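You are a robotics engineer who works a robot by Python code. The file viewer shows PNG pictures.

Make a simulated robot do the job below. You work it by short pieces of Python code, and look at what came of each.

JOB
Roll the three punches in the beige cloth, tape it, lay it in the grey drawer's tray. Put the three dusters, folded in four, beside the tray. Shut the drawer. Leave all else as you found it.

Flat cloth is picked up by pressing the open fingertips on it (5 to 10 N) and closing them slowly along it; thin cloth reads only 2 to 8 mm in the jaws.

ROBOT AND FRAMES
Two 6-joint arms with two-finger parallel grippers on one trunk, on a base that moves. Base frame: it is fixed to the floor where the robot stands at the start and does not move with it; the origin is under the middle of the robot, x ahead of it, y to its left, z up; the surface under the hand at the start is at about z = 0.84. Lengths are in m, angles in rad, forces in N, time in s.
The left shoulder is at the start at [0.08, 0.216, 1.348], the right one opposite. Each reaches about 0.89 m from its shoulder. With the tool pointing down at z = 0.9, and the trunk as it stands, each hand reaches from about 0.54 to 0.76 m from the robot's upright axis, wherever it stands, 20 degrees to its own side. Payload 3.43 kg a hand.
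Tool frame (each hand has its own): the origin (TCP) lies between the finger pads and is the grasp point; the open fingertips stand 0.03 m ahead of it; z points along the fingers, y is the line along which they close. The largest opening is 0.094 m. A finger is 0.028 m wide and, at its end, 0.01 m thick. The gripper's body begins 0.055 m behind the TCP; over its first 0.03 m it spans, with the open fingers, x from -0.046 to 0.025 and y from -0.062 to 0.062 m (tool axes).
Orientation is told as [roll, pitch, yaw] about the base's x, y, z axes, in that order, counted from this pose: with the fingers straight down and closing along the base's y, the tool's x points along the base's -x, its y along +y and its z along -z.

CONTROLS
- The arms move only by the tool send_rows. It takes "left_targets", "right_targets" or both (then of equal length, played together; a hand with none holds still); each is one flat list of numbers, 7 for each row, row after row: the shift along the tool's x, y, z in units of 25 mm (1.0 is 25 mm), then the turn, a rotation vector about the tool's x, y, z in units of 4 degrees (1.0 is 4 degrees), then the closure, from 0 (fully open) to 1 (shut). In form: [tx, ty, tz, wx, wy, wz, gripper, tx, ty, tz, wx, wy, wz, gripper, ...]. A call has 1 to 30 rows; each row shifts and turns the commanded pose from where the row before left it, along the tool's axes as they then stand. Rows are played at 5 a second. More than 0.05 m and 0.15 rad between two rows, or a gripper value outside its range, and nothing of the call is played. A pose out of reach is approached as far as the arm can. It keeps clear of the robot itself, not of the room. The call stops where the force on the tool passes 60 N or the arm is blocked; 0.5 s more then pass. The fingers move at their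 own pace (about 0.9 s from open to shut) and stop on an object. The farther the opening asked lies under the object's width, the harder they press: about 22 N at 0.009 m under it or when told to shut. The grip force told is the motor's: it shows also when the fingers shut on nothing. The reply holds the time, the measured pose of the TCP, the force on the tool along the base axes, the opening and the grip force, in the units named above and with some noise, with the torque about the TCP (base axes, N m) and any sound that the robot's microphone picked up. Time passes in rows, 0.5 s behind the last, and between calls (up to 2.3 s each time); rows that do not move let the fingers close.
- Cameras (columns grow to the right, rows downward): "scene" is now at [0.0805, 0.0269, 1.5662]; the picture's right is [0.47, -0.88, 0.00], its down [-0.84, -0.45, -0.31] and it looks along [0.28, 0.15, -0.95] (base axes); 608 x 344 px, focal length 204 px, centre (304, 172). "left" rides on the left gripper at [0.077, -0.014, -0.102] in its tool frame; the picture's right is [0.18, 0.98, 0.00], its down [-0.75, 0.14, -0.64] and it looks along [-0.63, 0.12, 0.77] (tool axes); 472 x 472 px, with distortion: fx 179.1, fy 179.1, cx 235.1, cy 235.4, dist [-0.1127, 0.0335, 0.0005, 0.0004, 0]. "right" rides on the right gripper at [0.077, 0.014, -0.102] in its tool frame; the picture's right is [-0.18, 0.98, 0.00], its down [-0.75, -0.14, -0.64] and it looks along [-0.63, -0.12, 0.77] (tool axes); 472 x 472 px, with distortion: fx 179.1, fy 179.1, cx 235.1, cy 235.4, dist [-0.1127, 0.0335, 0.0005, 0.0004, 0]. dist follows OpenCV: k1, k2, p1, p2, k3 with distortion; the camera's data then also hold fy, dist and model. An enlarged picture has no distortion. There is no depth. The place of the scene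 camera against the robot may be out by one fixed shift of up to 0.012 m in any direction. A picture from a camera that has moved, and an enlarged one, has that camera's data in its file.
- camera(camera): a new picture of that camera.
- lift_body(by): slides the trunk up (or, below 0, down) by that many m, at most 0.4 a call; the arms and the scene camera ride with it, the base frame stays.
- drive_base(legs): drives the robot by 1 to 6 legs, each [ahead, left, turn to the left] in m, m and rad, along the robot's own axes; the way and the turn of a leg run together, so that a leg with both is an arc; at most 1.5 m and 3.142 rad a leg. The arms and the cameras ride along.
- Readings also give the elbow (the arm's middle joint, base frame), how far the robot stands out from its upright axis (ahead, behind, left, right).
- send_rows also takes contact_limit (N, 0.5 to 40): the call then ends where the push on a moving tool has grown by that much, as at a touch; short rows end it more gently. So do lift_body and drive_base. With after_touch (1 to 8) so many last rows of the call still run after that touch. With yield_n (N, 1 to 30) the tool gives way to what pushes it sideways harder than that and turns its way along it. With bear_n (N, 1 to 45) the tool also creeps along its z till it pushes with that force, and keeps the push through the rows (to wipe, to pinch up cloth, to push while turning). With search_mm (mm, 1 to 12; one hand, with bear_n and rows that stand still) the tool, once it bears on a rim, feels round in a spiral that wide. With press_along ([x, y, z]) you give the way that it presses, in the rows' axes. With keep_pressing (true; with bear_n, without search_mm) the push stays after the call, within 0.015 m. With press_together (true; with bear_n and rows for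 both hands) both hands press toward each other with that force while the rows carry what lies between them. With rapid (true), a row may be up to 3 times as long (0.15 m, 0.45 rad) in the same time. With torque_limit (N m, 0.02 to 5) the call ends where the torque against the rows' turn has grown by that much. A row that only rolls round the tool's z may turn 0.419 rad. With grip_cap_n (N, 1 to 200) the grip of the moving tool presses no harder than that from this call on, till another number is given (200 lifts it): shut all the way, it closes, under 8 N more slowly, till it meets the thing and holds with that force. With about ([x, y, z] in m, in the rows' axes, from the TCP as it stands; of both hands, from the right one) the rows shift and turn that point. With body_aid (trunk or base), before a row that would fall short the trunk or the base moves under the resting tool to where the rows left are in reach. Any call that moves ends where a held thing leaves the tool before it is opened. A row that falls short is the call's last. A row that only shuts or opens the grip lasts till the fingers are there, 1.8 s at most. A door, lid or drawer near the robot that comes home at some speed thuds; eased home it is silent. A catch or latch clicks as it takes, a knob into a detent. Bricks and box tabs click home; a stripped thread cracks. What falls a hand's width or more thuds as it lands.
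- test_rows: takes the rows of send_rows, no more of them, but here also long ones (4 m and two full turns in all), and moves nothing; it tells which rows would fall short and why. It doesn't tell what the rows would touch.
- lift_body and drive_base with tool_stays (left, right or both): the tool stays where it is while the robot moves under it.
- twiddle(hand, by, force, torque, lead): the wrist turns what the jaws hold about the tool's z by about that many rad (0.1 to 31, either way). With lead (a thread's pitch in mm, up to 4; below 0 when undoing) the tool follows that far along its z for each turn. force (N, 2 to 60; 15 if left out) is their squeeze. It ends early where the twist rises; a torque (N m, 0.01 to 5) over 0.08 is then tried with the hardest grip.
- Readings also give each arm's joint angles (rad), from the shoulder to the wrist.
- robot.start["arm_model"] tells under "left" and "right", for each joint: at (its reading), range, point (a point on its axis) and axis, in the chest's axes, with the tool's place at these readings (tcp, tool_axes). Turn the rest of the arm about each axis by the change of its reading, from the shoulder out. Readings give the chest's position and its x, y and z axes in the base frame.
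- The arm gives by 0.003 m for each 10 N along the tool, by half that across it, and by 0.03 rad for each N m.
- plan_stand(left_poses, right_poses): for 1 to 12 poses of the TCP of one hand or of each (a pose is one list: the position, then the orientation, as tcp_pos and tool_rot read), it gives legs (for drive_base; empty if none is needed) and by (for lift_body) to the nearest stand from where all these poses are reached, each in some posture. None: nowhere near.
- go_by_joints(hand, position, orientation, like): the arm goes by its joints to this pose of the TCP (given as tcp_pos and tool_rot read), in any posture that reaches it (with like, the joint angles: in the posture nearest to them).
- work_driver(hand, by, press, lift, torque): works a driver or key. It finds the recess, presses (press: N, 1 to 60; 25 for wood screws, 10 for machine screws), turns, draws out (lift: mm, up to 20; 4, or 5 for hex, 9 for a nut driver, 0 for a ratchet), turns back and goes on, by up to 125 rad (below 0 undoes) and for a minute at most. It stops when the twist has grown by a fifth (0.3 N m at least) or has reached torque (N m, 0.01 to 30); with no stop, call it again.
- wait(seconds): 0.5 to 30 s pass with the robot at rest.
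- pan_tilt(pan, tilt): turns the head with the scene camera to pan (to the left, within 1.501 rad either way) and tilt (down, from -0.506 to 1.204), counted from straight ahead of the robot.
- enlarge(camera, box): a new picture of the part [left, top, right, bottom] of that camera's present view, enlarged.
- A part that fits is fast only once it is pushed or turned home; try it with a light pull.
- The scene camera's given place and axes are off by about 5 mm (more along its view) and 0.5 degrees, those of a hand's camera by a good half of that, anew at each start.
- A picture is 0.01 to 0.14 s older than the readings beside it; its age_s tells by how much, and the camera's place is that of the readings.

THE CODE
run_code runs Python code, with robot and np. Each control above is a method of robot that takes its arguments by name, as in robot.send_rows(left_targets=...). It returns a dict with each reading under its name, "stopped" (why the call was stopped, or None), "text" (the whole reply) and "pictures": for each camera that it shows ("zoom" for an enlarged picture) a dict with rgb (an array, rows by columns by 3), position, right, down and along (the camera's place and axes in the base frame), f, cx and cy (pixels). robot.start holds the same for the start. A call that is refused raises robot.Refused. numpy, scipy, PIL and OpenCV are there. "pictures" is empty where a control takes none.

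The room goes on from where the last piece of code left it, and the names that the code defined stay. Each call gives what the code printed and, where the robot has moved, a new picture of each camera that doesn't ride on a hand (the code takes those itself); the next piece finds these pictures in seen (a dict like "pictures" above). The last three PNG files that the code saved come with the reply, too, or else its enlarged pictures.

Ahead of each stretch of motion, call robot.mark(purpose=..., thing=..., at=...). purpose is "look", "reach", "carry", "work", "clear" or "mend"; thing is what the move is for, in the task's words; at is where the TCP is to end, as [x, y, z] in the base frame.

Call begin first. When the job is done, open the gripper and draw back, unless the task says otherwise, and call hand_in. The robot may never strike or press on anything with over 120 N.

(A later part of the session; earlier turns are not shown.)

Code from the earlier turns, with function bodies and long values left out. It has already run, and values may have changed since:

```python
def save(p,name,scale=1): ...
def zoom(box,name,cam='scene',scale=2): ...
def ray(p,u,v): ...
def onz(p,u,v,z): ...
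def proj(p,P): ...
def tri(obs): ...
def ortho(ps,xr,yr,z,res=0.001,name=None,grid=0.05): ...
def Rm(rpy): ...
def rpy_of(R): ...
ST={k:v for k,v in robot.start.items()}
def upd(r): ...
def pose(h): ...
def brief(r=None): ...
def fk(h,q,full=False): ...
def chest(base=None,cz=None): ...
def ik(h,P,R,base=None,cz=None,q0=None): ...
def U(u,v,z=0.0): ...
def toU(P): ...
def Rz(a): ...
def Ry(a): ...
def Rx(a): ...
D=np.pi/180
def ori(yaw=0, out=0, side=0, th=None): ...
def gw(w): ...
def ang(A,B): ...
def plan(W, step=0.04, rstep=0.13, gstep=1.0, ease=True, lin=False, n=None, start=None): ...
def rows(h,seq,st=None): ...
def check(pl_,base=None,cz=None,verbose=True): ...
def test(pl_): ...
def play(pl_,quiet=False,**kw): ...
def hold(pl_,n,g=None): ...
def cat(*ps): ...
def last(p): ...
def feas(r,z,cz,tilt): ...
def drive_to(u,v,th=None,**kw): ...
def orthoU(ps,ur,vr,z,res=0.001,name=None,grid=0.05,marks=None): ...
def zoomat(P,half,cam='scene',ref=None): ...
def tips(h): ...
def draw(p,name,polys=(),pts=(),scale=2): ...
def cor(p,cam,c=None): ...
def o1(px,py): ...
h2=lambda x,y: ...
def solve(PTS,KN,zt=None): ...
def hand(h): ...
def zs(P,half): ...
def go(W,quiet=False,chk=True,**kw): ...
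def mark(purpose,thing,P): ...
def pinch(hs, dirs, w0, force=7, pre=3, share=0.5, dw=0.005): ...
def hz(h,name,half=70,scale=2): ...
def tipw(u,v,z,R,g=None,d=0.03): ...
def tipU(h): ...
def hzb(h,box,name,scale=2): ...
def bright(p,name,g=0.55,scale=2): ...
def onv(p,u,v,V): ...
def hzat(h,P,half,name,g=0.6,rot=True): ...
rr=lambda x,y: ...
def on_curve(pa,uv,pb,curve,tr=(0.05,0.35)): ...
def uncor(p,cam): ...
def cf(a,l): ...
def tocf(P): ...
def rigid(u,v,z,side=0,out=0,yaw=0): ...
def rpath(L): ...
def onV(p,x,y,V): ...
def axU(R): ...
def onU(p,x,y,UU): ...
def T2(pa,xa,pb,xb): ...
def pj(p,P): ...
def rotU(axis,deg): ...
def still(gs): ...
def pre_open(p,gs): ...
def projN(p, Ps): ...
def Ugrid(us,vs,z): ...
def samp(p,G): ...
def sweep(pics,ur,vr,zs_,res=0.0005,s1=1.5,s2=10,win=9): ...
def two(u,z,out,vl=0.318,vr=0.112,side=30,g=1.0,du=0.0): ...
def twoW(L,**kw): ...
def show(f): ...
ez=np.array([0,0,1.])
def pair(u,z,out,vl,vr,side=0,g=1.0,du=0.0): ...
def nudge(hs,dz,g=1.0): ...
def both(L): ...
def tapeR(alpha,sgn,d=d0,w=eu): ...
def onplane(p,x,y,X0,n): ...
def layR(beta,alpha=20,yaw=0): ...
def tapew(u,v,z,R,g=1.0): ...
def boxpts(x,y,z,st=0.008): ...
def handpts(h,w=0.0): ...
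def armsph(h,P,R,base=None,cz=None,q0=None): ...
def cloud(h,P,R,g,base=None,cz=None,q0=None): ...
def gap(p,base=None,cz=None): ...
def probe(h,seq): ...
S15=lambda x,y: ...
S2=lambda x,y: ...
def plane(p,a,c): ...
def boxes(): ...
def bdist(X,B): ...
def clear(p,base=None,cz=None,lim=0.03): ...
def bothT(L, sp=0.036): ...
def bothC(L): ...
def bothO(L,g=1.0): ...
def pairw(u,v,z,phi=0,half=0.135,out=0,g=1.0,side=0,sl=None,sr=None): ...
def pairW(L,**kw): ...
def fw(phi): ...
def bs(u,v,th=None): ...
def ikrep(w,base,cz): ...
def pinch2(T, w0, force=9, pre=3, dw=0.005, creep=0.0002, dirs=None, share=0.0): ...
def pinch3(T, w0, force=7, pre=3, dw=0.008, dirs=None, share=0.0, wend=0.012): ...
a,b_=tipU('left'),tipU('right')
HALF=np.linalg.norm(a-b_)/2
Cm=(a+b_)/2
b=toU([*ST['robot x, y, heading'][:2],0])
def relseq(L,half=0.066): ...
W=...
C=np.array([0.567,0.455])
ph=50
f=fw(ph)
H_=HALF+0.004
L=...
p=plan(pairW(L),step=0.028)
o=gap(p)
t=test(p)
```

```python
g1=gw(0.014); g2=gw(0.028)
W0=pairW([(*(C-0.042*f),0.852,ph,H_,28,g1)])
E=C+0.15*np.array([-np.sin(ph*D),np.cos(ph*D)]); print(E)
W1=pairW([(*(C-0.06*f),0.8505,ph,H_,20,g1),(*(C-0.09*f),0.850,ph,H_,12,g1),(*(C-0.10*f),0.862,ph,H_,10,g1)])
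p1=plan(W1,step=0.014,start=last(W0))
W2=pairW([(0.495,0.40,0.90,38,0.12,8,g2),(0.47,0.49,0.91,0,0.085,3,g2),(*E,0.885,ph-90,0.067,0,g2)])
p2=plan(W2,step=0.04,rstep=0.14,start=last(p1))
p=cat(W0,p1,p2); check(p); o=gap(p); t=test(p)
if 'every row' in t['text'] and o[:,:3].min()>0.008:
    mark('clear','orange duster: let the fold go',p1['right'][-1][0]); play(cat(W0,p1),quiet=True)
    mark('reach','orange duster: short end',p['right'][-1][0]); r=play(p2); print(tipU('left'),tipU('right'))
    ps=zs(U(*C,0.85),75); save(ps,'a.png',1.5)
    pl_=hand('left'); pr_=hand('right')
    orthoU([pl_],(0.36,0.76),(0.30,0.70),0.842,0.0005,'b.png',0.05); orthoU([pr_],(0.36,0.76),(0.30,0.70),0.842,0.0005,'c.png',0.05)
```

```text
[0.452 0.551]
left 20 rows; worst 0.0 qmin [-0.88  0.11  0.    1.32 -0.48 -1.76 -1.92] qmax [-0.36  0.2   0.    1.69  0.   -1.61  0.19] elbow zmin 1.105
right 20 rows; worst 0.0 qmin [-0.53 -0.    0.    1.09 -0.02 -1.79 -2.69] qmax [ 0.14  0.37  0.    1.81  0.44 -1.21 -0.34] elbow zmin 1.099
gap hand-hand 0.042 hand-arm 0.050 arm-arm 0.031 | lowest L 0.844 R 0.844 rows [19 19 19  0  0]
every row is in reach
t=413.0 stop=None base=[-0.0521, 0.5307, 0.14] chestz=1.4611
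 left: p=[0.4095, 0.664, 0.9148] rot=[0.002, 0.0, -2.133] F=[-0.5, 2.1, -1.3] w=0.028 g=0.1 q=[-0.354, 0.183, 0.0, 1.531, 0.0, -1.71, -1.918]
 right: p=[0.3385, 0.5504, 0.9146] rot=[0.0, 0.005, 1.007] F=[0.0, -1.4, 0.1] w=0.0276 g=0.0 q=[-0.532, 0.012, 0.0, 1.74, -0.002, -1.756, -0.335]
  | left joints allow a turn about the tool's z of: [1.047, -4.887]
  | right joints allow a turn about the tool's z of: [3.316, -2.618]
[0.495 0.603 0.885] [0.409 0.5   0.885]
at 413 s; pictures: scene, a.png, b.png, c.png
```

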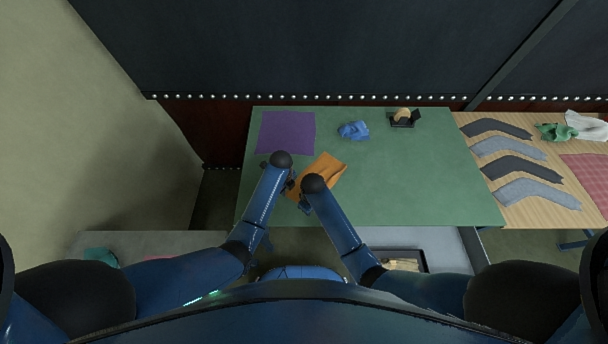

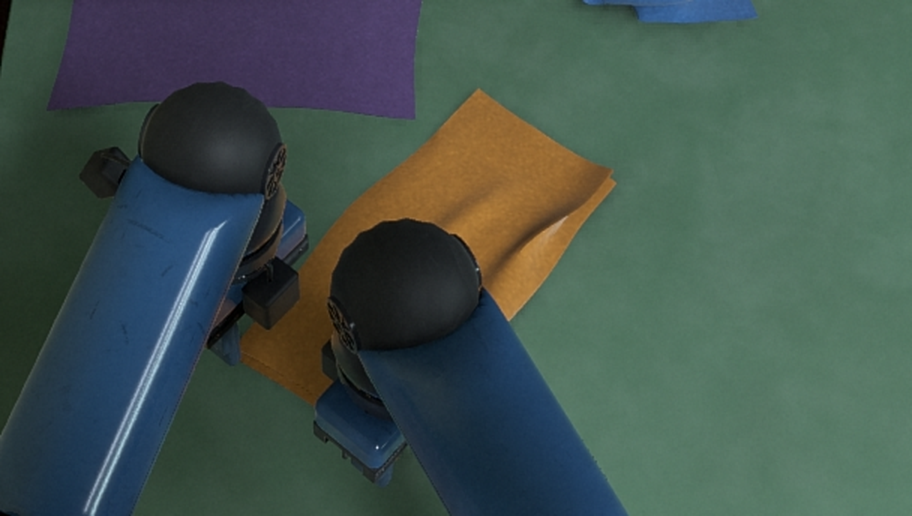

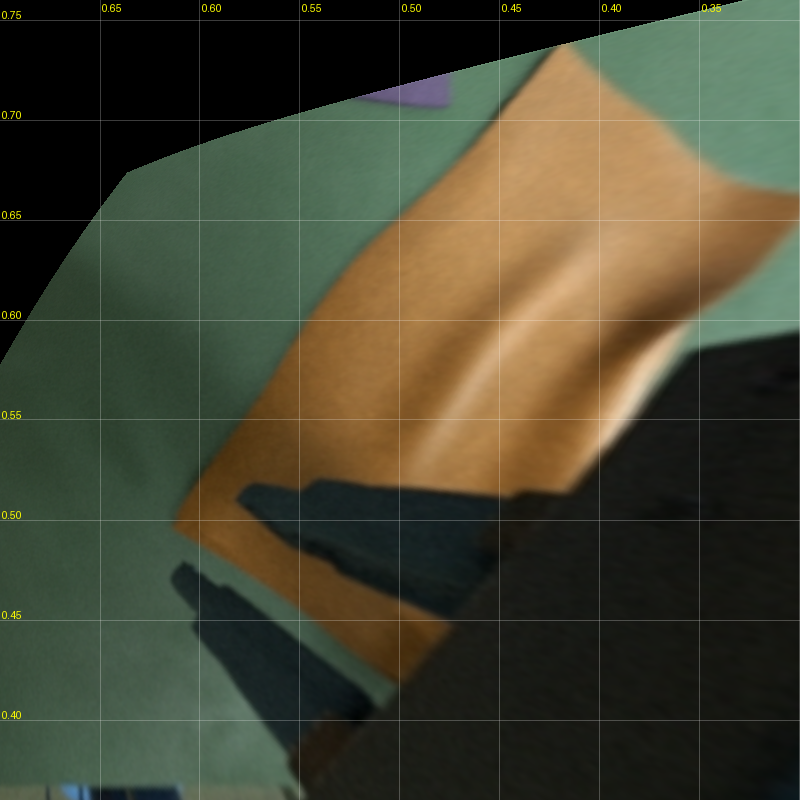

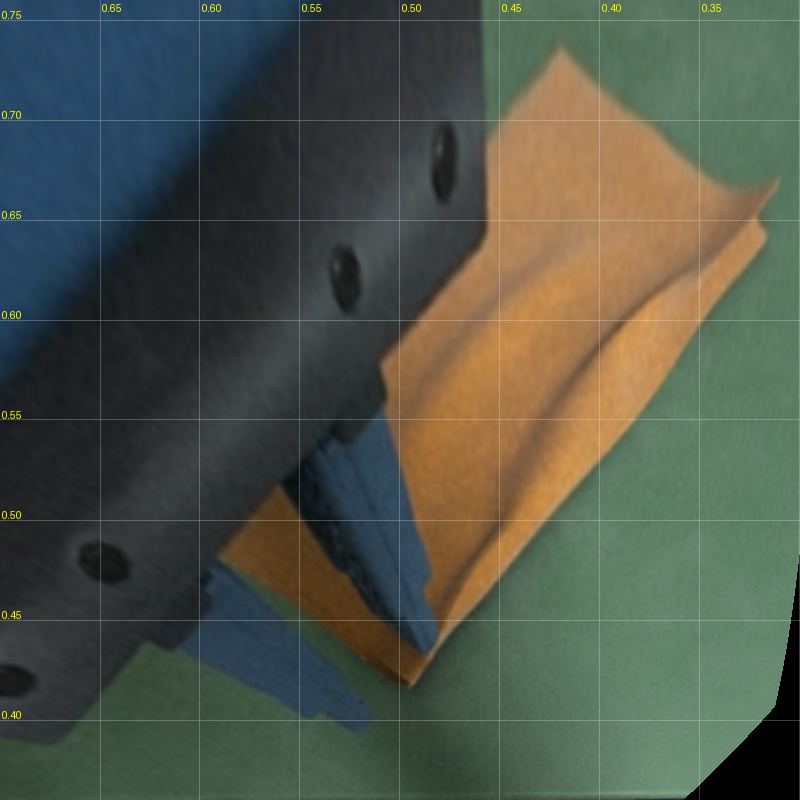

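```python
zl=hzat('left',U(0.47,0.57,0.842),70,'a.png',0.6); zr=hzat('right',U(0.43,0.50,0.842),70,'b.png',0.6)
zr2=hzat('right',U(0.58,0.39,0.85),70,'c.png',0.6)
```

```text
at 413 s; pictures: a.png, b.png, c.png
```

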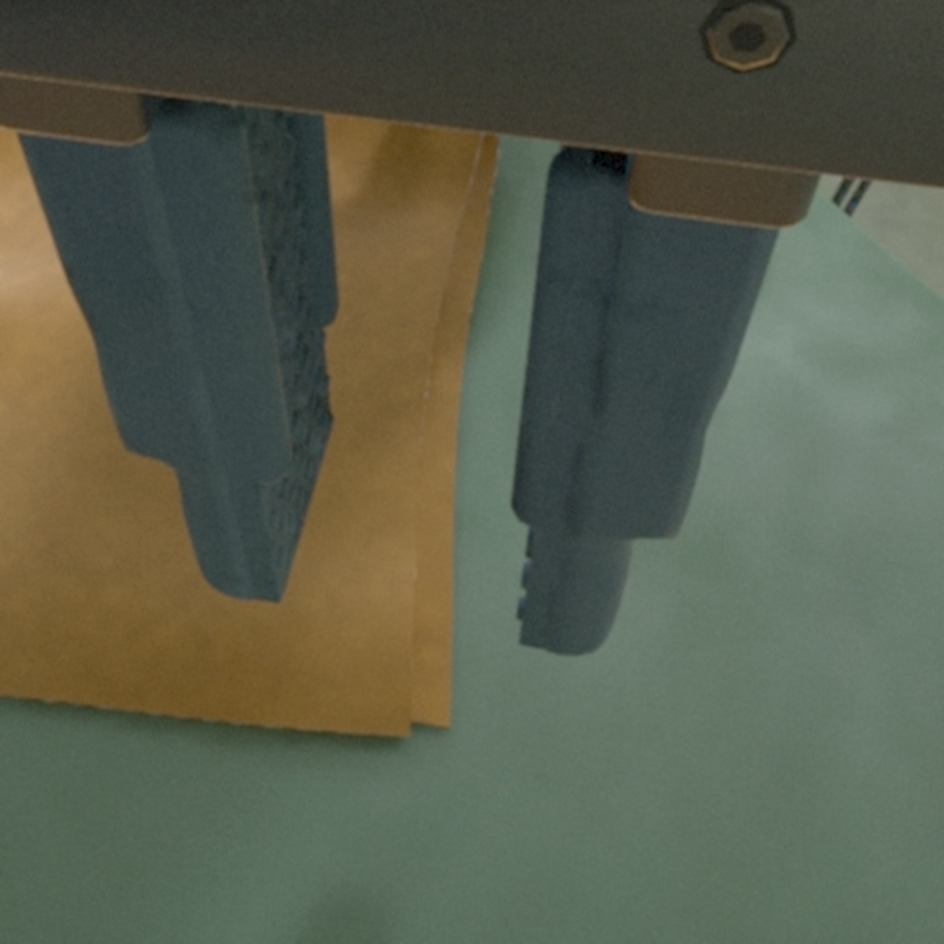

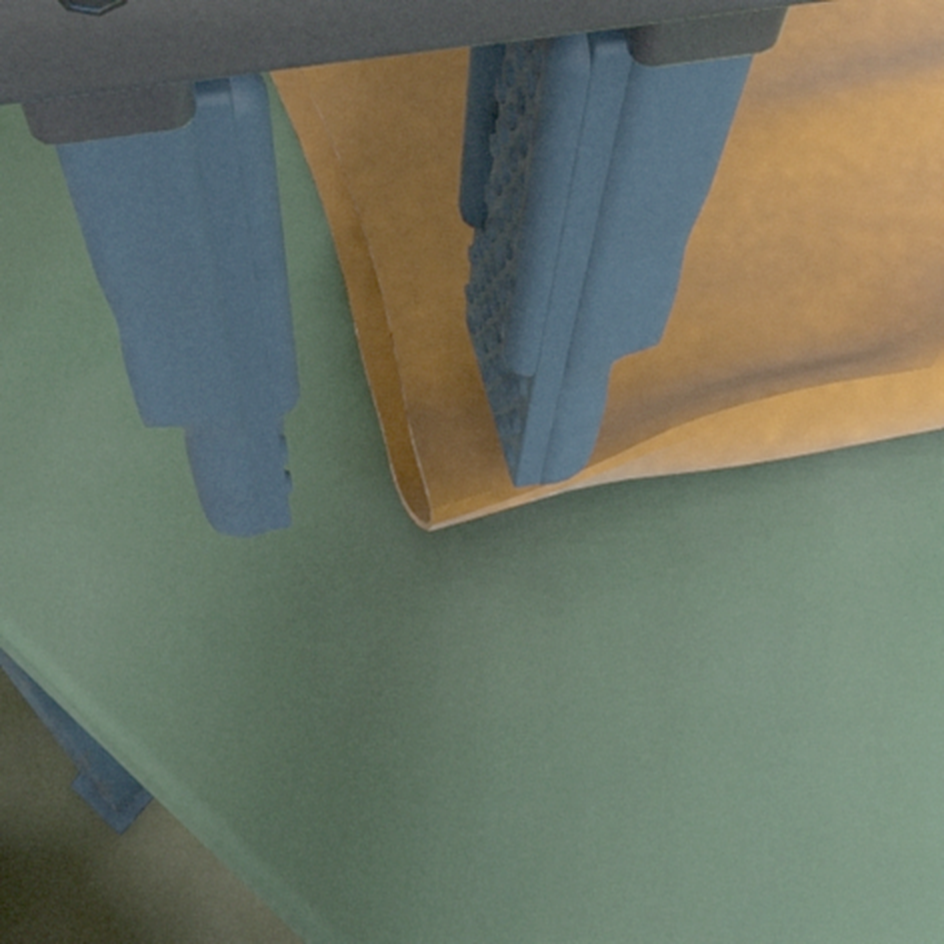

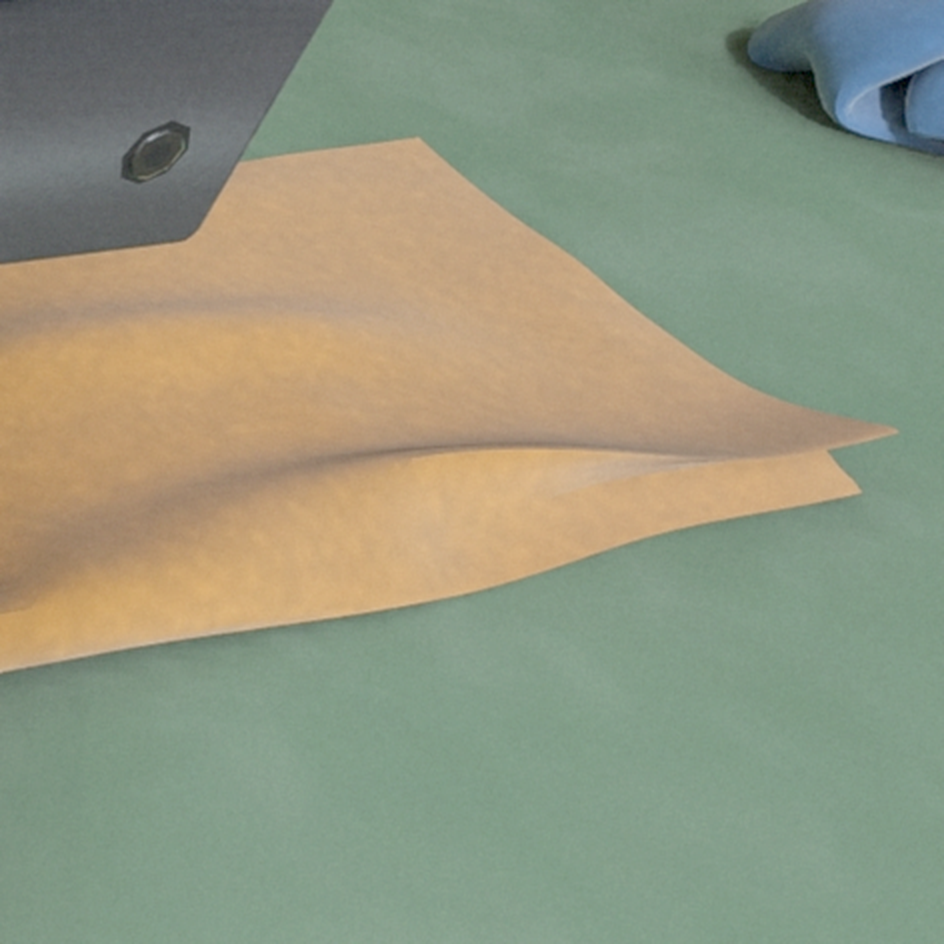

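```python
tl=toU(onz(zl,*rr(410,737),0.843)); bl=toU(onz(zl,*rr(450,727),0.841)); tm=toU(onz(zl,*rr(427,400),0.843)); bm=toU(onz(zl,*rr(460,400),0.841))
fr=toU(onz(zr,*rr(430,527),0.85)); tr=toU(onz(zr,*rr(400,370),0.844)); br=toU(onz(zr,*rr(370,390),0.841))
print(tl.round(4),bl.round(4),tm.round(4),bm.round(4),fr.round(4),tr.round(4),br.round(4))
e_=(tl-tr)[:2]; e_/=np.linalg.norm(e_); ph2=np.degrees(np.arctan2(-e_[0],e_[1])); f2=fw(ph2); print(ph2,np.linalg.norm((tl-fr)[:2]))
mid=(tl[:2]+tr[:2]+e_*((fr[:2]-tr[:2])@e_))/2; print(mid)
w0=0.03; ctr=mid+f2*(0.015-w0/2)
W=pairW([(*ctr,0.856,ph2,0.0645,0,gw(w0)),(*ctr,0.8455,ph2,0.0645,0,gw(w0))])
p=plan(W,step=0.018); check(p); o=gap(p); t=test(p)
```

```text
[0.502 0.613 0.843] [0.496 0.614 0.841] [0.469 0.559 0.843] [0.463 0.56  0.841] [0.414 0.493 0.85 ] [0.437 0.517 0.844] [0.432 0.52  0.841]
-34.42263699878479 0.14911244587001116
[0.46  0.551]
left 4 rows; worst 0.0 qmin [-0.36  0.19  0.    1.39  0.   -1.69 -1.89] qmax [-0.35  0.19  0.    1.51  0.   -1.59 -1.82] elbow zmin 1.112
right 4 rows; worst 0.0 qmin [-0.52  0.02  0.    1.59 -0.   -1.73 -0.46] qmax [-0.5   0.04  0.    1.71  0.   -1.62 -0.37] elbow zmin 1.1
gap hand-hand 0.037 hand-arm 0.045 arm-arm 0.029 | lowest L 0.846 R 0.846 rows [3 2 3 3 3]
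every row is in reach
at 413 s; pictures: scene
```

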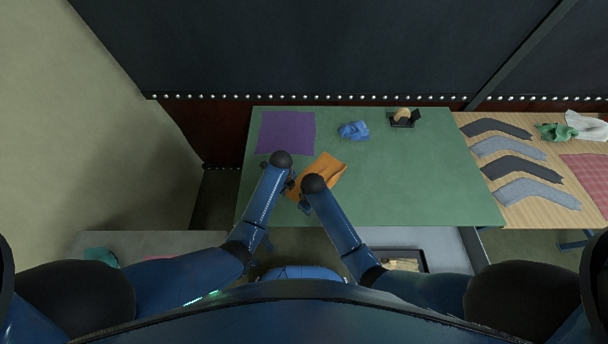

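```python
W=pairW([(*ctr,0.856,ph2,0.0645,1.0,gw(w0)),(*ctr,0.8455,ph2,0.0645,1.0,gw(w0))])
p=plan(W,step=0.018)
mark('reach','orange duster: short end',p['right'][-1][0]); play(p,quiet=True); print(tipU('left'),tipU('right'))
F2=U(*f2,0)
r=pinch(['left','right'],[F2,F2],w0=w0,force=7,pre=3); print(tipU('left'),tipU('right'))
zl=hzat('left',U(*tl[:2],0.845),70,'a.png',0.6); zr=hzat('right',U(*fr[:2],0.845),70,'b.png',0.6)
```

```text
[0.496 0.605 0.846] [0.424 0.498 0.845]
t=416.7 stop=None base=[-0.0522, 0.5308, 0.14] chestz=1.4612
 left: p=[0.4212, 0.6596, 0.8727] rot=[0.024, 0.003, -2.037] F=[-1.6, 2.4, 7.8] w=0.008 g=5.9 q=[-0.358, 0.215, 0.0, 1.353, 0.002, -1.545, -1.819]
 right: p=[0.3634, 0.5454, 0.872] rot=[-0.019, -0.009, 1.107] F=[-3.8, 2.2, 6.6] w=0.0036 g=4.4 q=[-0.483, 0.049, 0.0, 1.56, -0.012, -1.593, -0.483]
  | left joints allow a turn about the tool's z of: [1.047, -4.712]
  | right joints allow a turn about the tool's z of: [3.491, -2.443]
[0.507 0.597 0.843] [0.434 0.491 0.842]
at 417 s; pictures: scene, a.png, b.png
```

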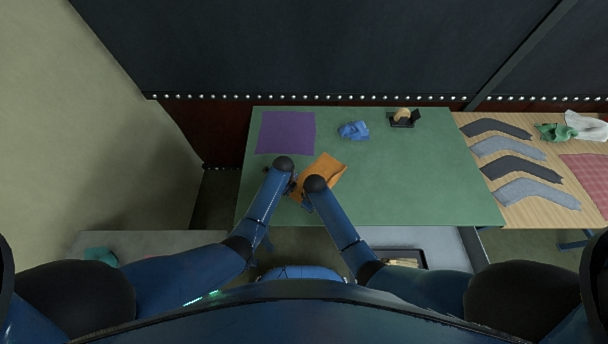

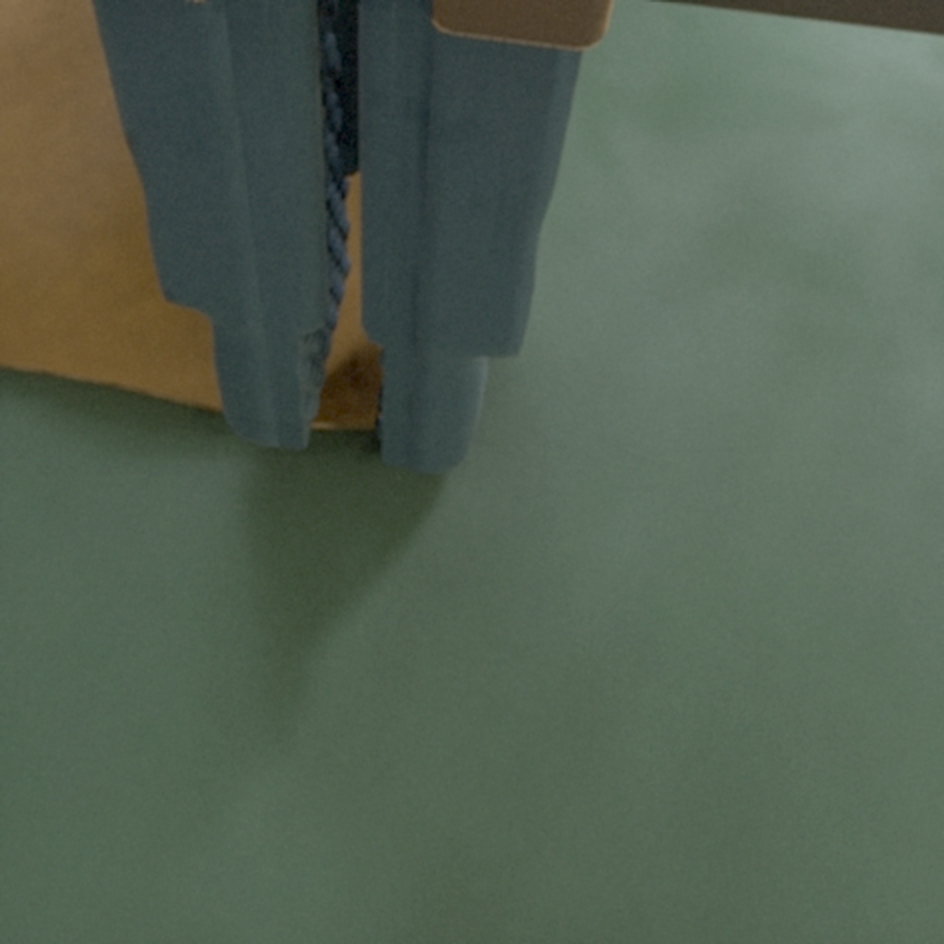

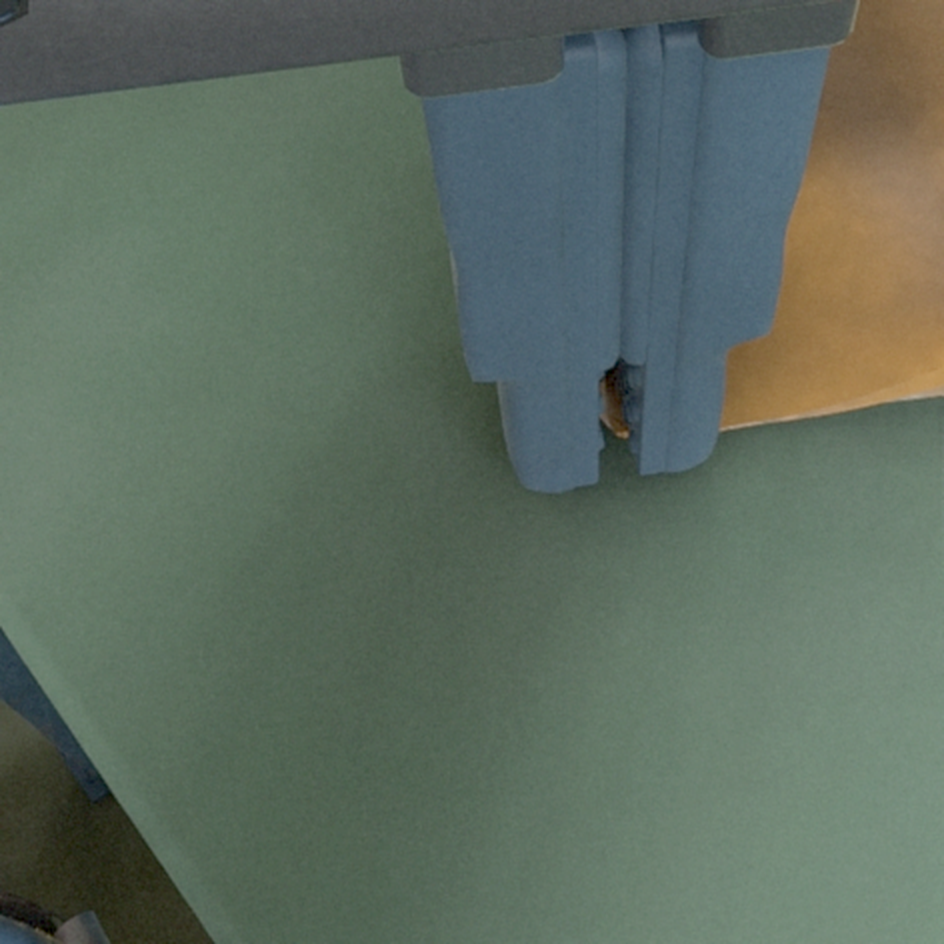

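```python
Pl,Rl_=pose('left'); Pr,Rr_=pose('right'); Tl=tipU('left')
w1=0.034; Q=rotU('z',ph2); RLv=Q@ori(-90,-0.4,0); lv2=np.array([-f2[1],f2[0]])
cL=Tl[:2]+f2*0.003
p={'left':[(Pl+ez*0.007,Rl_,gw(0.012)),tipw(*cL,0.8495,RLv,gw(w1)),tipw(*cL,0.8495,RLv,gw(w1))],
   'right':[(Pr+ez*0.003,Rr_,gw(0.012)),(Pr+ez*0.003,Rr_,1.0),(Pr+ez*0.003,Rr_,1.0)]}
mark('mend','orange duster: pinch the left corner again',p['left'][-1][0]); r=play(p); print(tipU('left'),tipU('right'))
zl=hzat('left',U(*Tl[:2],0.845),80,'a.png',0.6); zr=hzat('right',U(*tipU('right')[:2],0.845),70,'b.png',0.6)
```

```text
t=417.8 stop=None base=[-0.0521, 0.5307, 0.14] chestz=1.4611
 left: p=[0.4253, 0.6583, 0.8763] rot=[-0.012, -0.002, -2.037] F=[1.0, 0.0, -0.2] w=0.034 g=0.0 q=[-0.361, 0.246, 0.0, 1.323, -0.002, -1.583, -1.815]
 right: p=[0.3649, 0.5446, 0.8726] rot=[-0.019, -0.002, 1.108] F=[-2.7, 0.2, 0.1] w=0.002 g=22.3 q=[-0.483, 0.052, 0.0, 1.56, -0.016, -1.602, -0.485]
  | left joints allow a turn about the tool's z of: [1.047, -4.712]
  | right joints allow a turn about the tool's z of: [3.491, -2.443]
[0.51  0.595 0.846] [0.435 0.49  0.843]
at 418 s; pictures: scene, a.png, b.png
```

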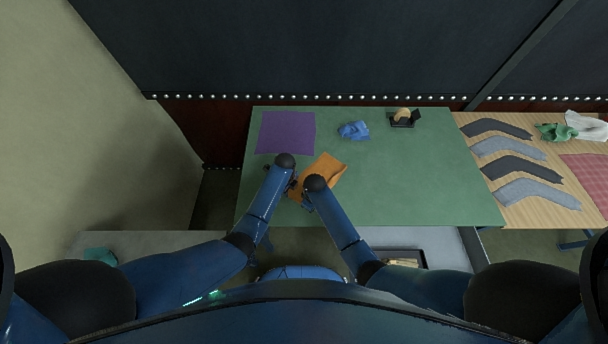

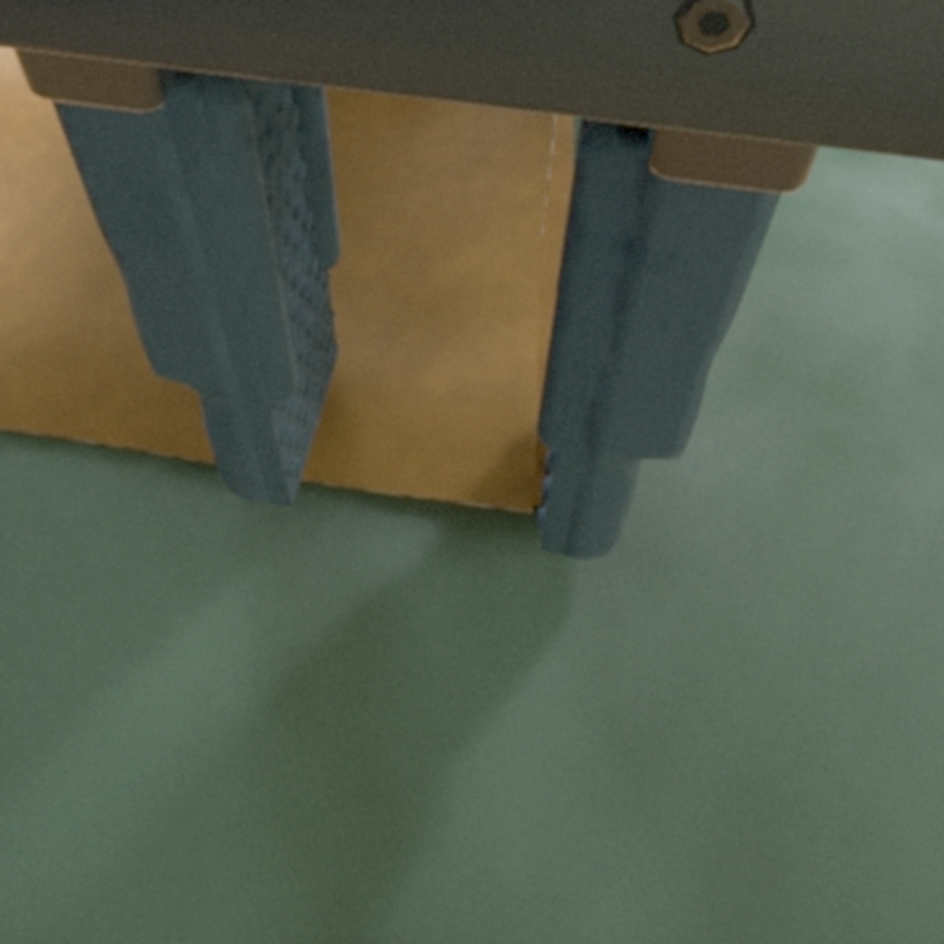

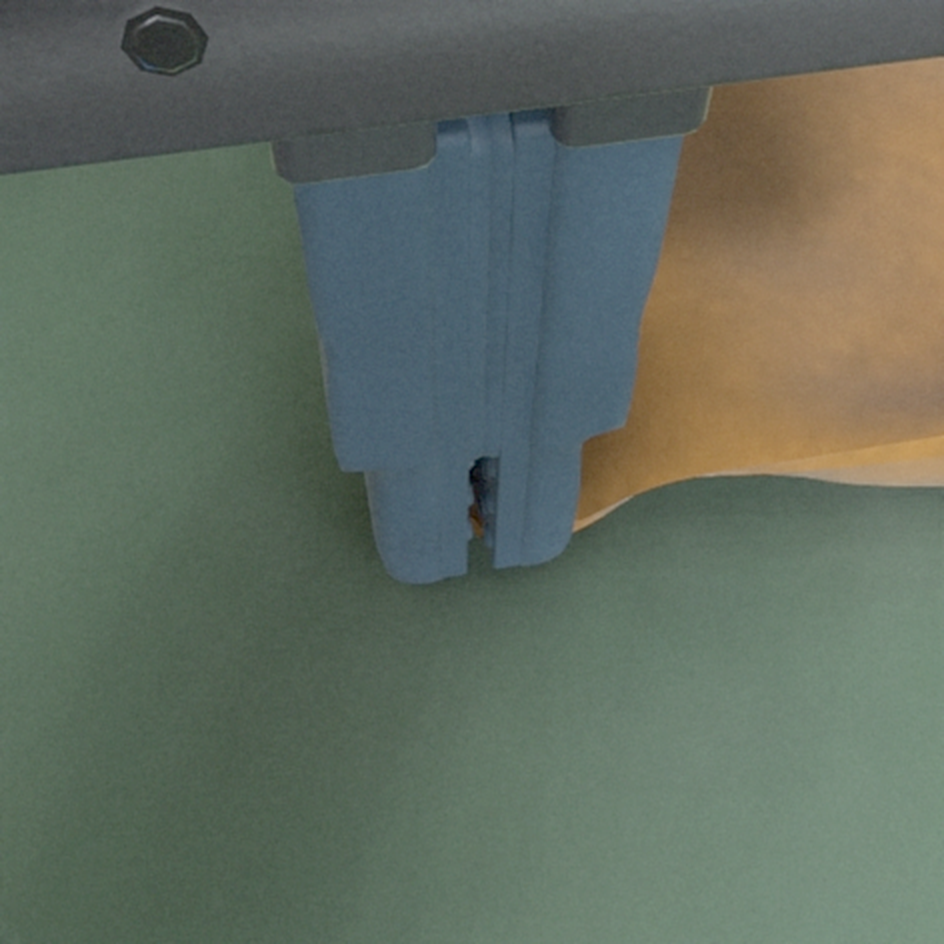

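```python
Pl,Rl_=pose('left'); Pr,Rr_=pose('right'); LV2=U(*lv2,0)
p=plan({'left':[(Pl-F2*0.012+ez*0.004,Rl_,gw(w1))],'right':[(Pr+ez*0.035-F2*0.004,Rr_,1.0)]},step=0.012)
check(p); o=gap(p); t=test(p)
if 'every row' in t['text']:
    r=play(p); print(tipU('left'),tipU('right'))
    zl=hzat('left',U(*(tipU('left')[:2]-lv2*0.02),0.845),80,'a.png',0.6); zr=hzat('right',U(*tipU('right')[:2],0.86),80,'b.png',0.6)
    ps=zs(U(0.48,0.53,0.85),40); bright(ps,'c.png',0.7,1.5)
```

```text
left 4 rows; worst 0.0 qmin [-0.36  0.21  0.    1.33 -0.   -1.61 -1.82] qmax [-0.36  0.24  0.    1.38 -0.   -1.59 -1.81] elbow zmin 1.115
right 4 rows; worst 0.0 qmin [-0.49  0.04  0.    1.58 -0.02 -1.71 -0.49] qmax [-0.48  0.05  0.    1.68 -0.02 -1.62 -0.48] elbow zmin 1.101
gap hand-hand 0.037 hand-arm 0.041 arm-arm 0.029 | lowest L 0.847 R 0.849 rows [1 2 0 0 0]
every row is in reach
t=419.0 stop=None base=[-0.0521, 0.5307, 0.14] chestz=1.4611
 left: p=[0.4148, 0.6635, 0.8797] rot=[-0.012, -0.002, -2.037] F=[2.7, 1.6, -1.0] w=0.034 g=0.1 q=[-0.354, 0.209, 0.0, 1.384, -0.002, -1.607, -1.822]
 right: p=[0.3612, 0.546, 0.907] rot=[-0.017, -0.002, 1.108] F=[-0.8, -0.2, -2.8] w=0.002 g=22.0 q=[-0.492, 0.044, 0.0, 1.679, -0.016, -1.712, -0.476]
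  | left joints allow a turn about the tool's z of: [1.047, -4.712]
  | right joints allow a turn about the tool's z of: [2.443, -2.443]
[0.5   0.602 0.85 ] [0.432 0.492 0.877]
at 419 s; pictures: scene, a.png, b.png, c.png
```

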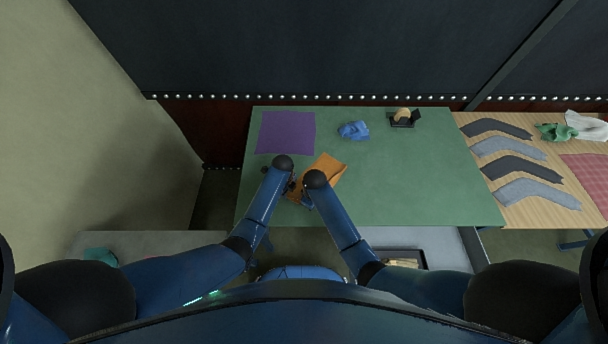

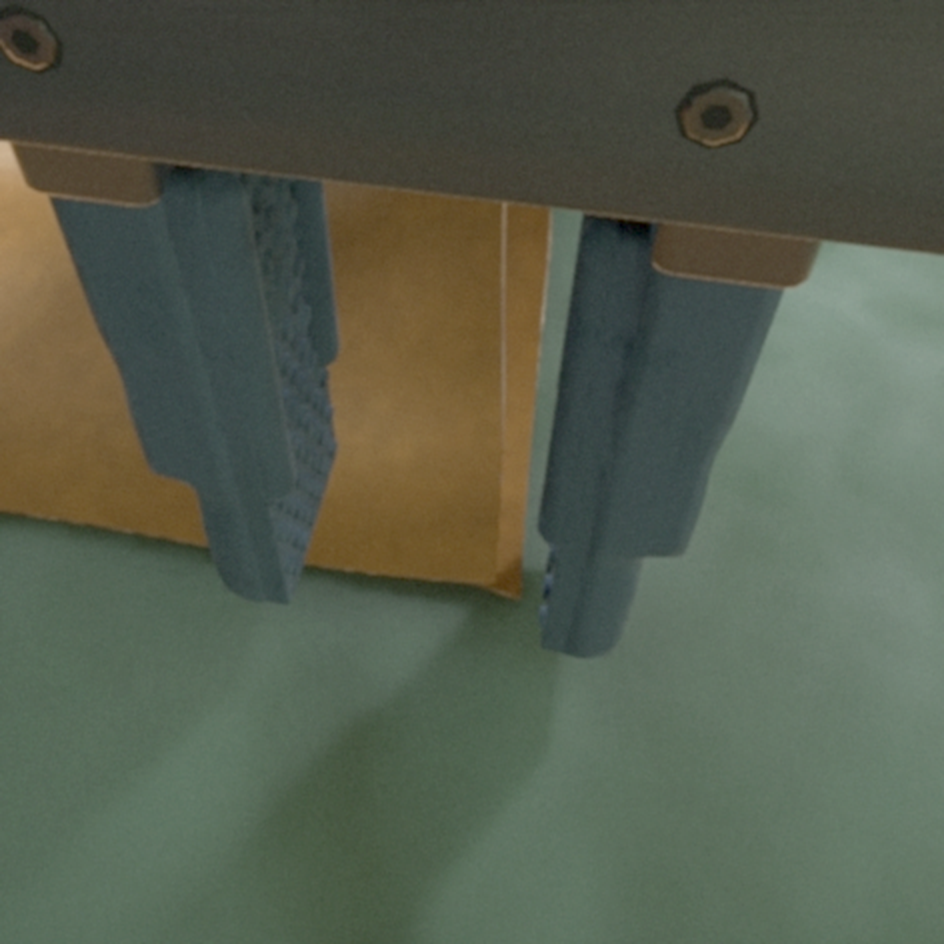

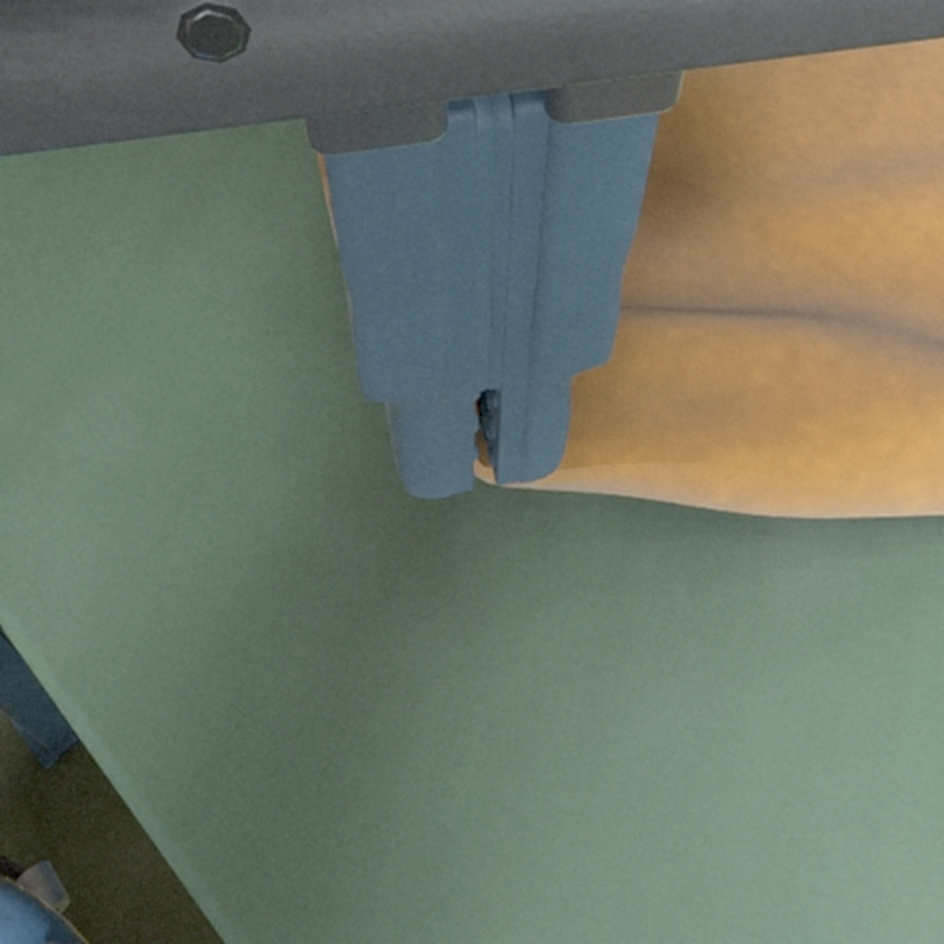

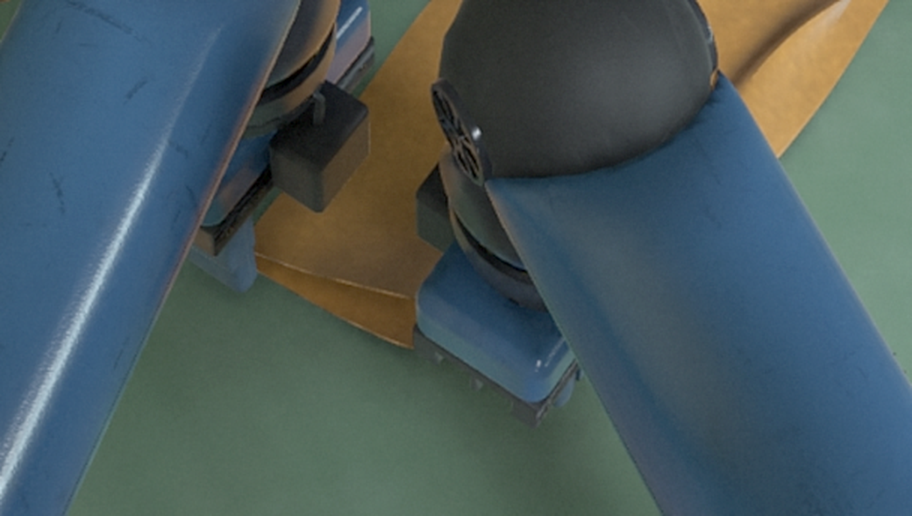

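```python
Tl=tipU('left'); Tr=tipU('right')
RRs=Q@ori(90,0,16); RLv=Q@ori(-90,0,0)
p=plan({'left':[tipw(*(Tl[:2]-lv2*0.017-f2*0.003),0.855,RLv,gw(w1))],'right':[tipw(*(Tr[:2]-lv2*0.002),0.889,RRs,1.0)]},step=0.012,rstep=0.08)
check(p); o=gap(p); t=test(p)
if 'every row' in t['text']:
    r=play(p); print(tipU('left'),tipU('right'))
    zl=hzat('left',U(*(tipU('left')[:2]-lv2*0.01),0.845),80,'a.png',0.6); zr=hzat('right',U(*tipU('right')[:2],0.87),80,'b.png',0.6)
    ps=zs(U(0.47,0.55,0.85),28); bright(ps,'c.png',0.7,1.5)
```

```text
left 5 rows; worst 0.0 qmin [-0.39  0.18  0.    1.39 -0.   -1.62 -1.82] qmax [-0.36  0.21  0.    1.44  0.   -1.61 -1.78] elbow zmin 1.112
right 5 rows; worst 0.0 qmin [-0.48 -0.11  0.    1.71  0.01 -1.69 -0.57] qmax [-0.38  0.02  0.    1.85  0.15 -1.51 -0.49] elbow zmin 1.097
gap hand-hand 0.039 hand-arm 0.045 arm-arm 0.039 | lowest L 0.850 R 0.878 rows [0 0 0 0 0]
every row is in reach
t=420.4 stop=None base=[-0.0521, 0.5307, 0.14] chestz=1.4611
 left: p=[0.4042, 0.6493, 0.8853] rot=[-0.005, 0.003, -2.035] F=[1.4, 1.0, -1.2] w=0.034 g=0.0 q=[-0.394, 0.183, 0.0, 1.438, -0.005, -1.625, -1.782]
 right: p=[0.3572, 0.5374, 0.9175] rot=[-0.002, -0.279, 1.103] F=[-1.7, 0.1, 0.4] w=0.002 g=21.8 q=[-0.389, -0.106, 0.0, 1.848, 0.148, -1.506, -0.565]
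  | left joints allow a turn about the tool's z of: [1.222, -4.712]
  | right joints allow a turn about the tool's z of: [3.491, -2.443]
[0.488 0.589 0.855] [0.431 0.491 0.889]
at 420 s; pictures: scene, a.png, b.png, c.png
```

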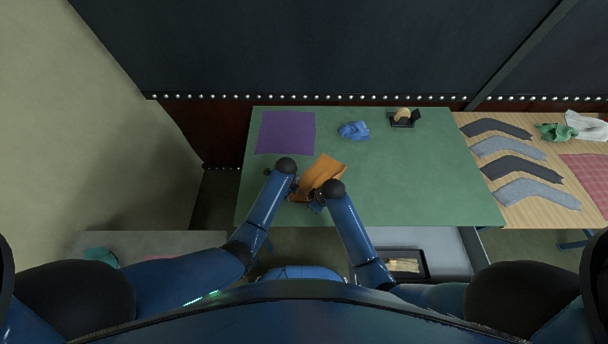

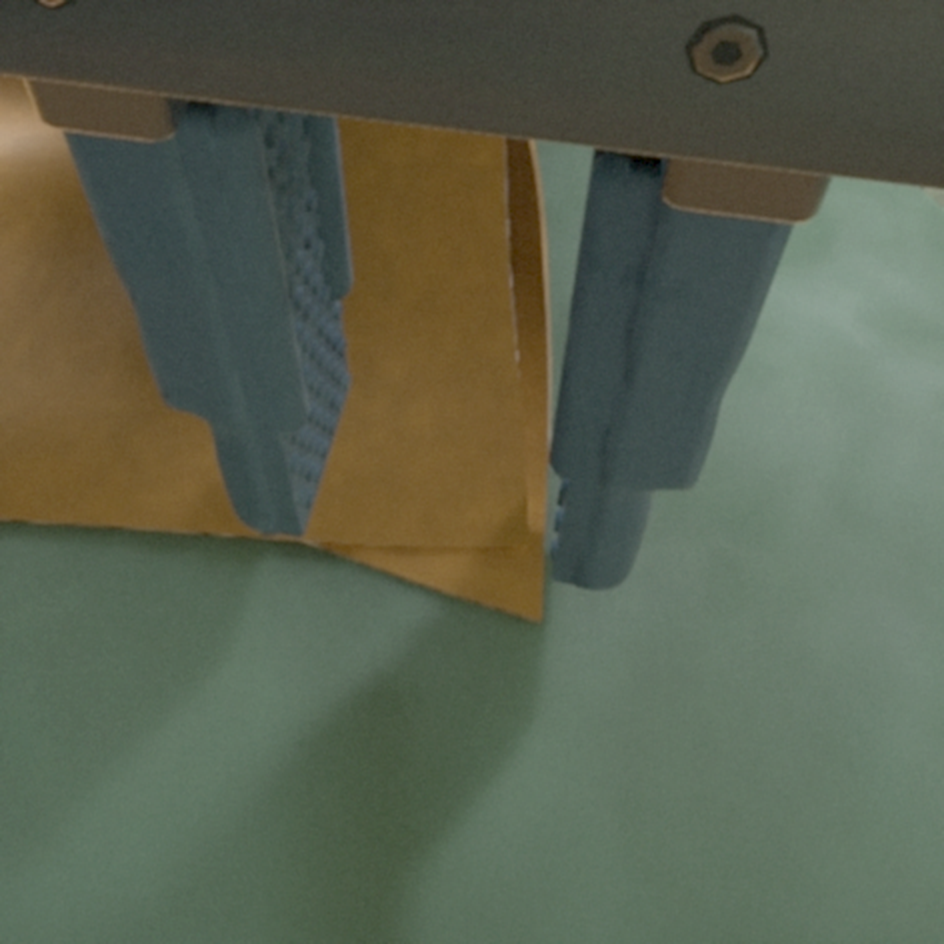

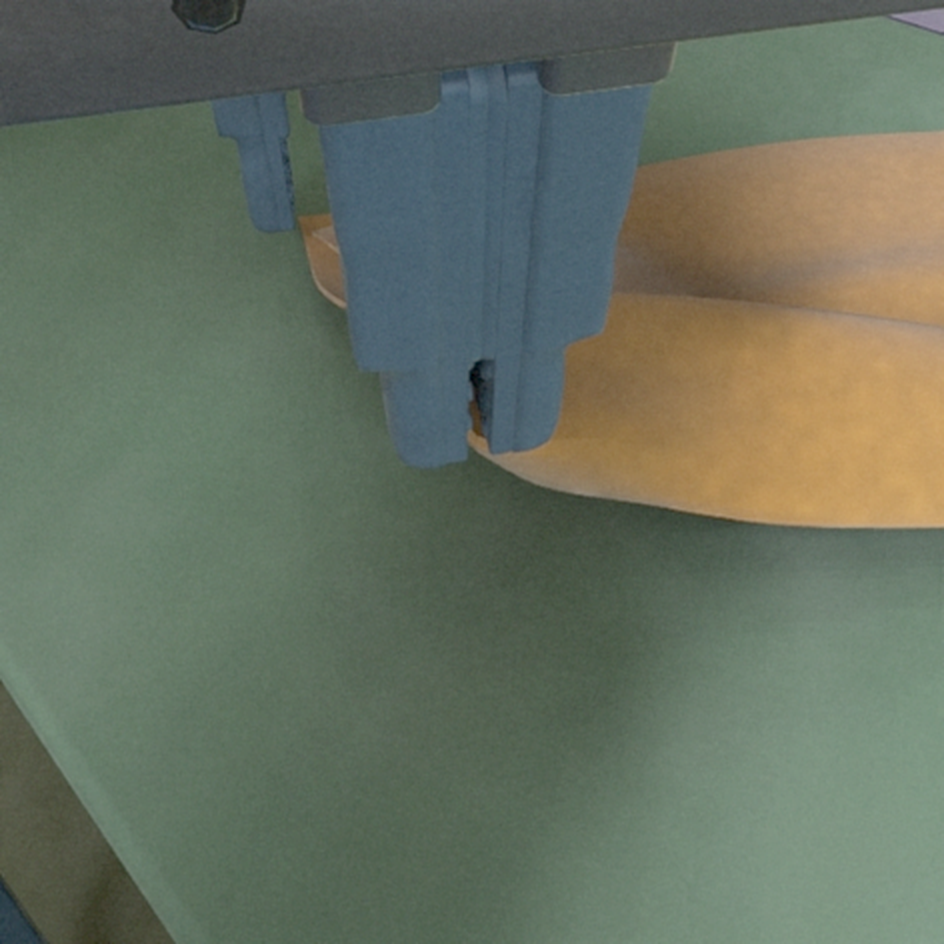

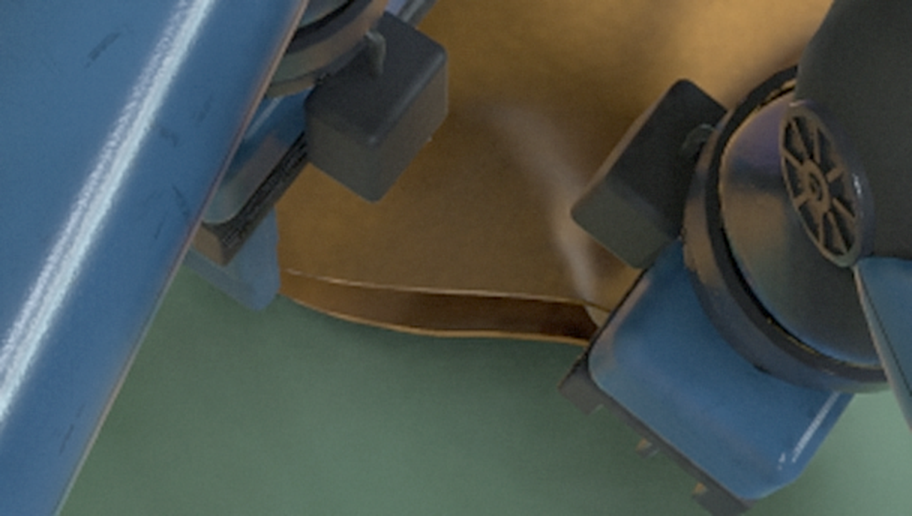

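```python
Tl=tipU('left'); Tr=tipU('right')
print('edges along f2 from left centre',[(round(float((toU(onz(zl,*rr(x,y),0.843))[:2]-Tl[:2])@f2),4),round(float((toU(onz(zl,*rr(x,y),0.843))[:2]-Tl[:2])@lv2),4)) for x,y in [(543,622),(527,545),(548,420)]])
RLv=Q@ori(-90,0.6,0); w1=0.036
p=plan({'left':[tipw(*(Tl[:2]-lv2*0.004-f2*0.001),0.845,RLv,gw(w1))],'right':[tipw(*(Tr[:2]+lv2*0.003),0.882,RRs,1.0)]},n=2)
play(p,quiet=True); print(tipU('left'))
r=pinch(['left'],[F2],w0=w1,force=8,pre=3,dw=0.004); print(tipU('left'),tipU('right'))
zl=hzat('left',U(*(tipU('left')[:2]),0.845),70,'a.png',0.6)
ps=zs(U(0.47,0.55,0.85),28); bright(ps,'c.png',0.7,1.5)
```

```text
edges along f2 from left centre [(-0.0179, 0.0158), (-0.014, 0.004), (-0.0144, -0.0196)]
[0.485 0.587 0.845]
t=424.8 stop=None base=[-0.0521, 0.5307, 0.14] chestz=1.4611
 left: p=[0.4162, 0.6389, 0.8725] rot=[0.017, -0.002, -2.037] F=[-1.4, 1.9, 7.8] w=0.0048 g=21.7 q=[-0.405, 0.216, 0.0, 1.353, 0.005, -1.552, -1.772]
 right: p=[0.358, 0.5398, 0.9112] rot=[-0.002, -0.278, 1.103] F=[-1.0, 0.2, 0.2] w=0.002 g=22.3 q=[-0.394, -0.099, 0.0, 1.824, 0.147, -1.487, -0.564]
  | left joints allow a turn about the tool's z of: [1.222, -4.712]
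[0.499 0.577 0.843] [0.432 0.493 0.882]
at 425 s; pictures: scene, a.png, c.png
```

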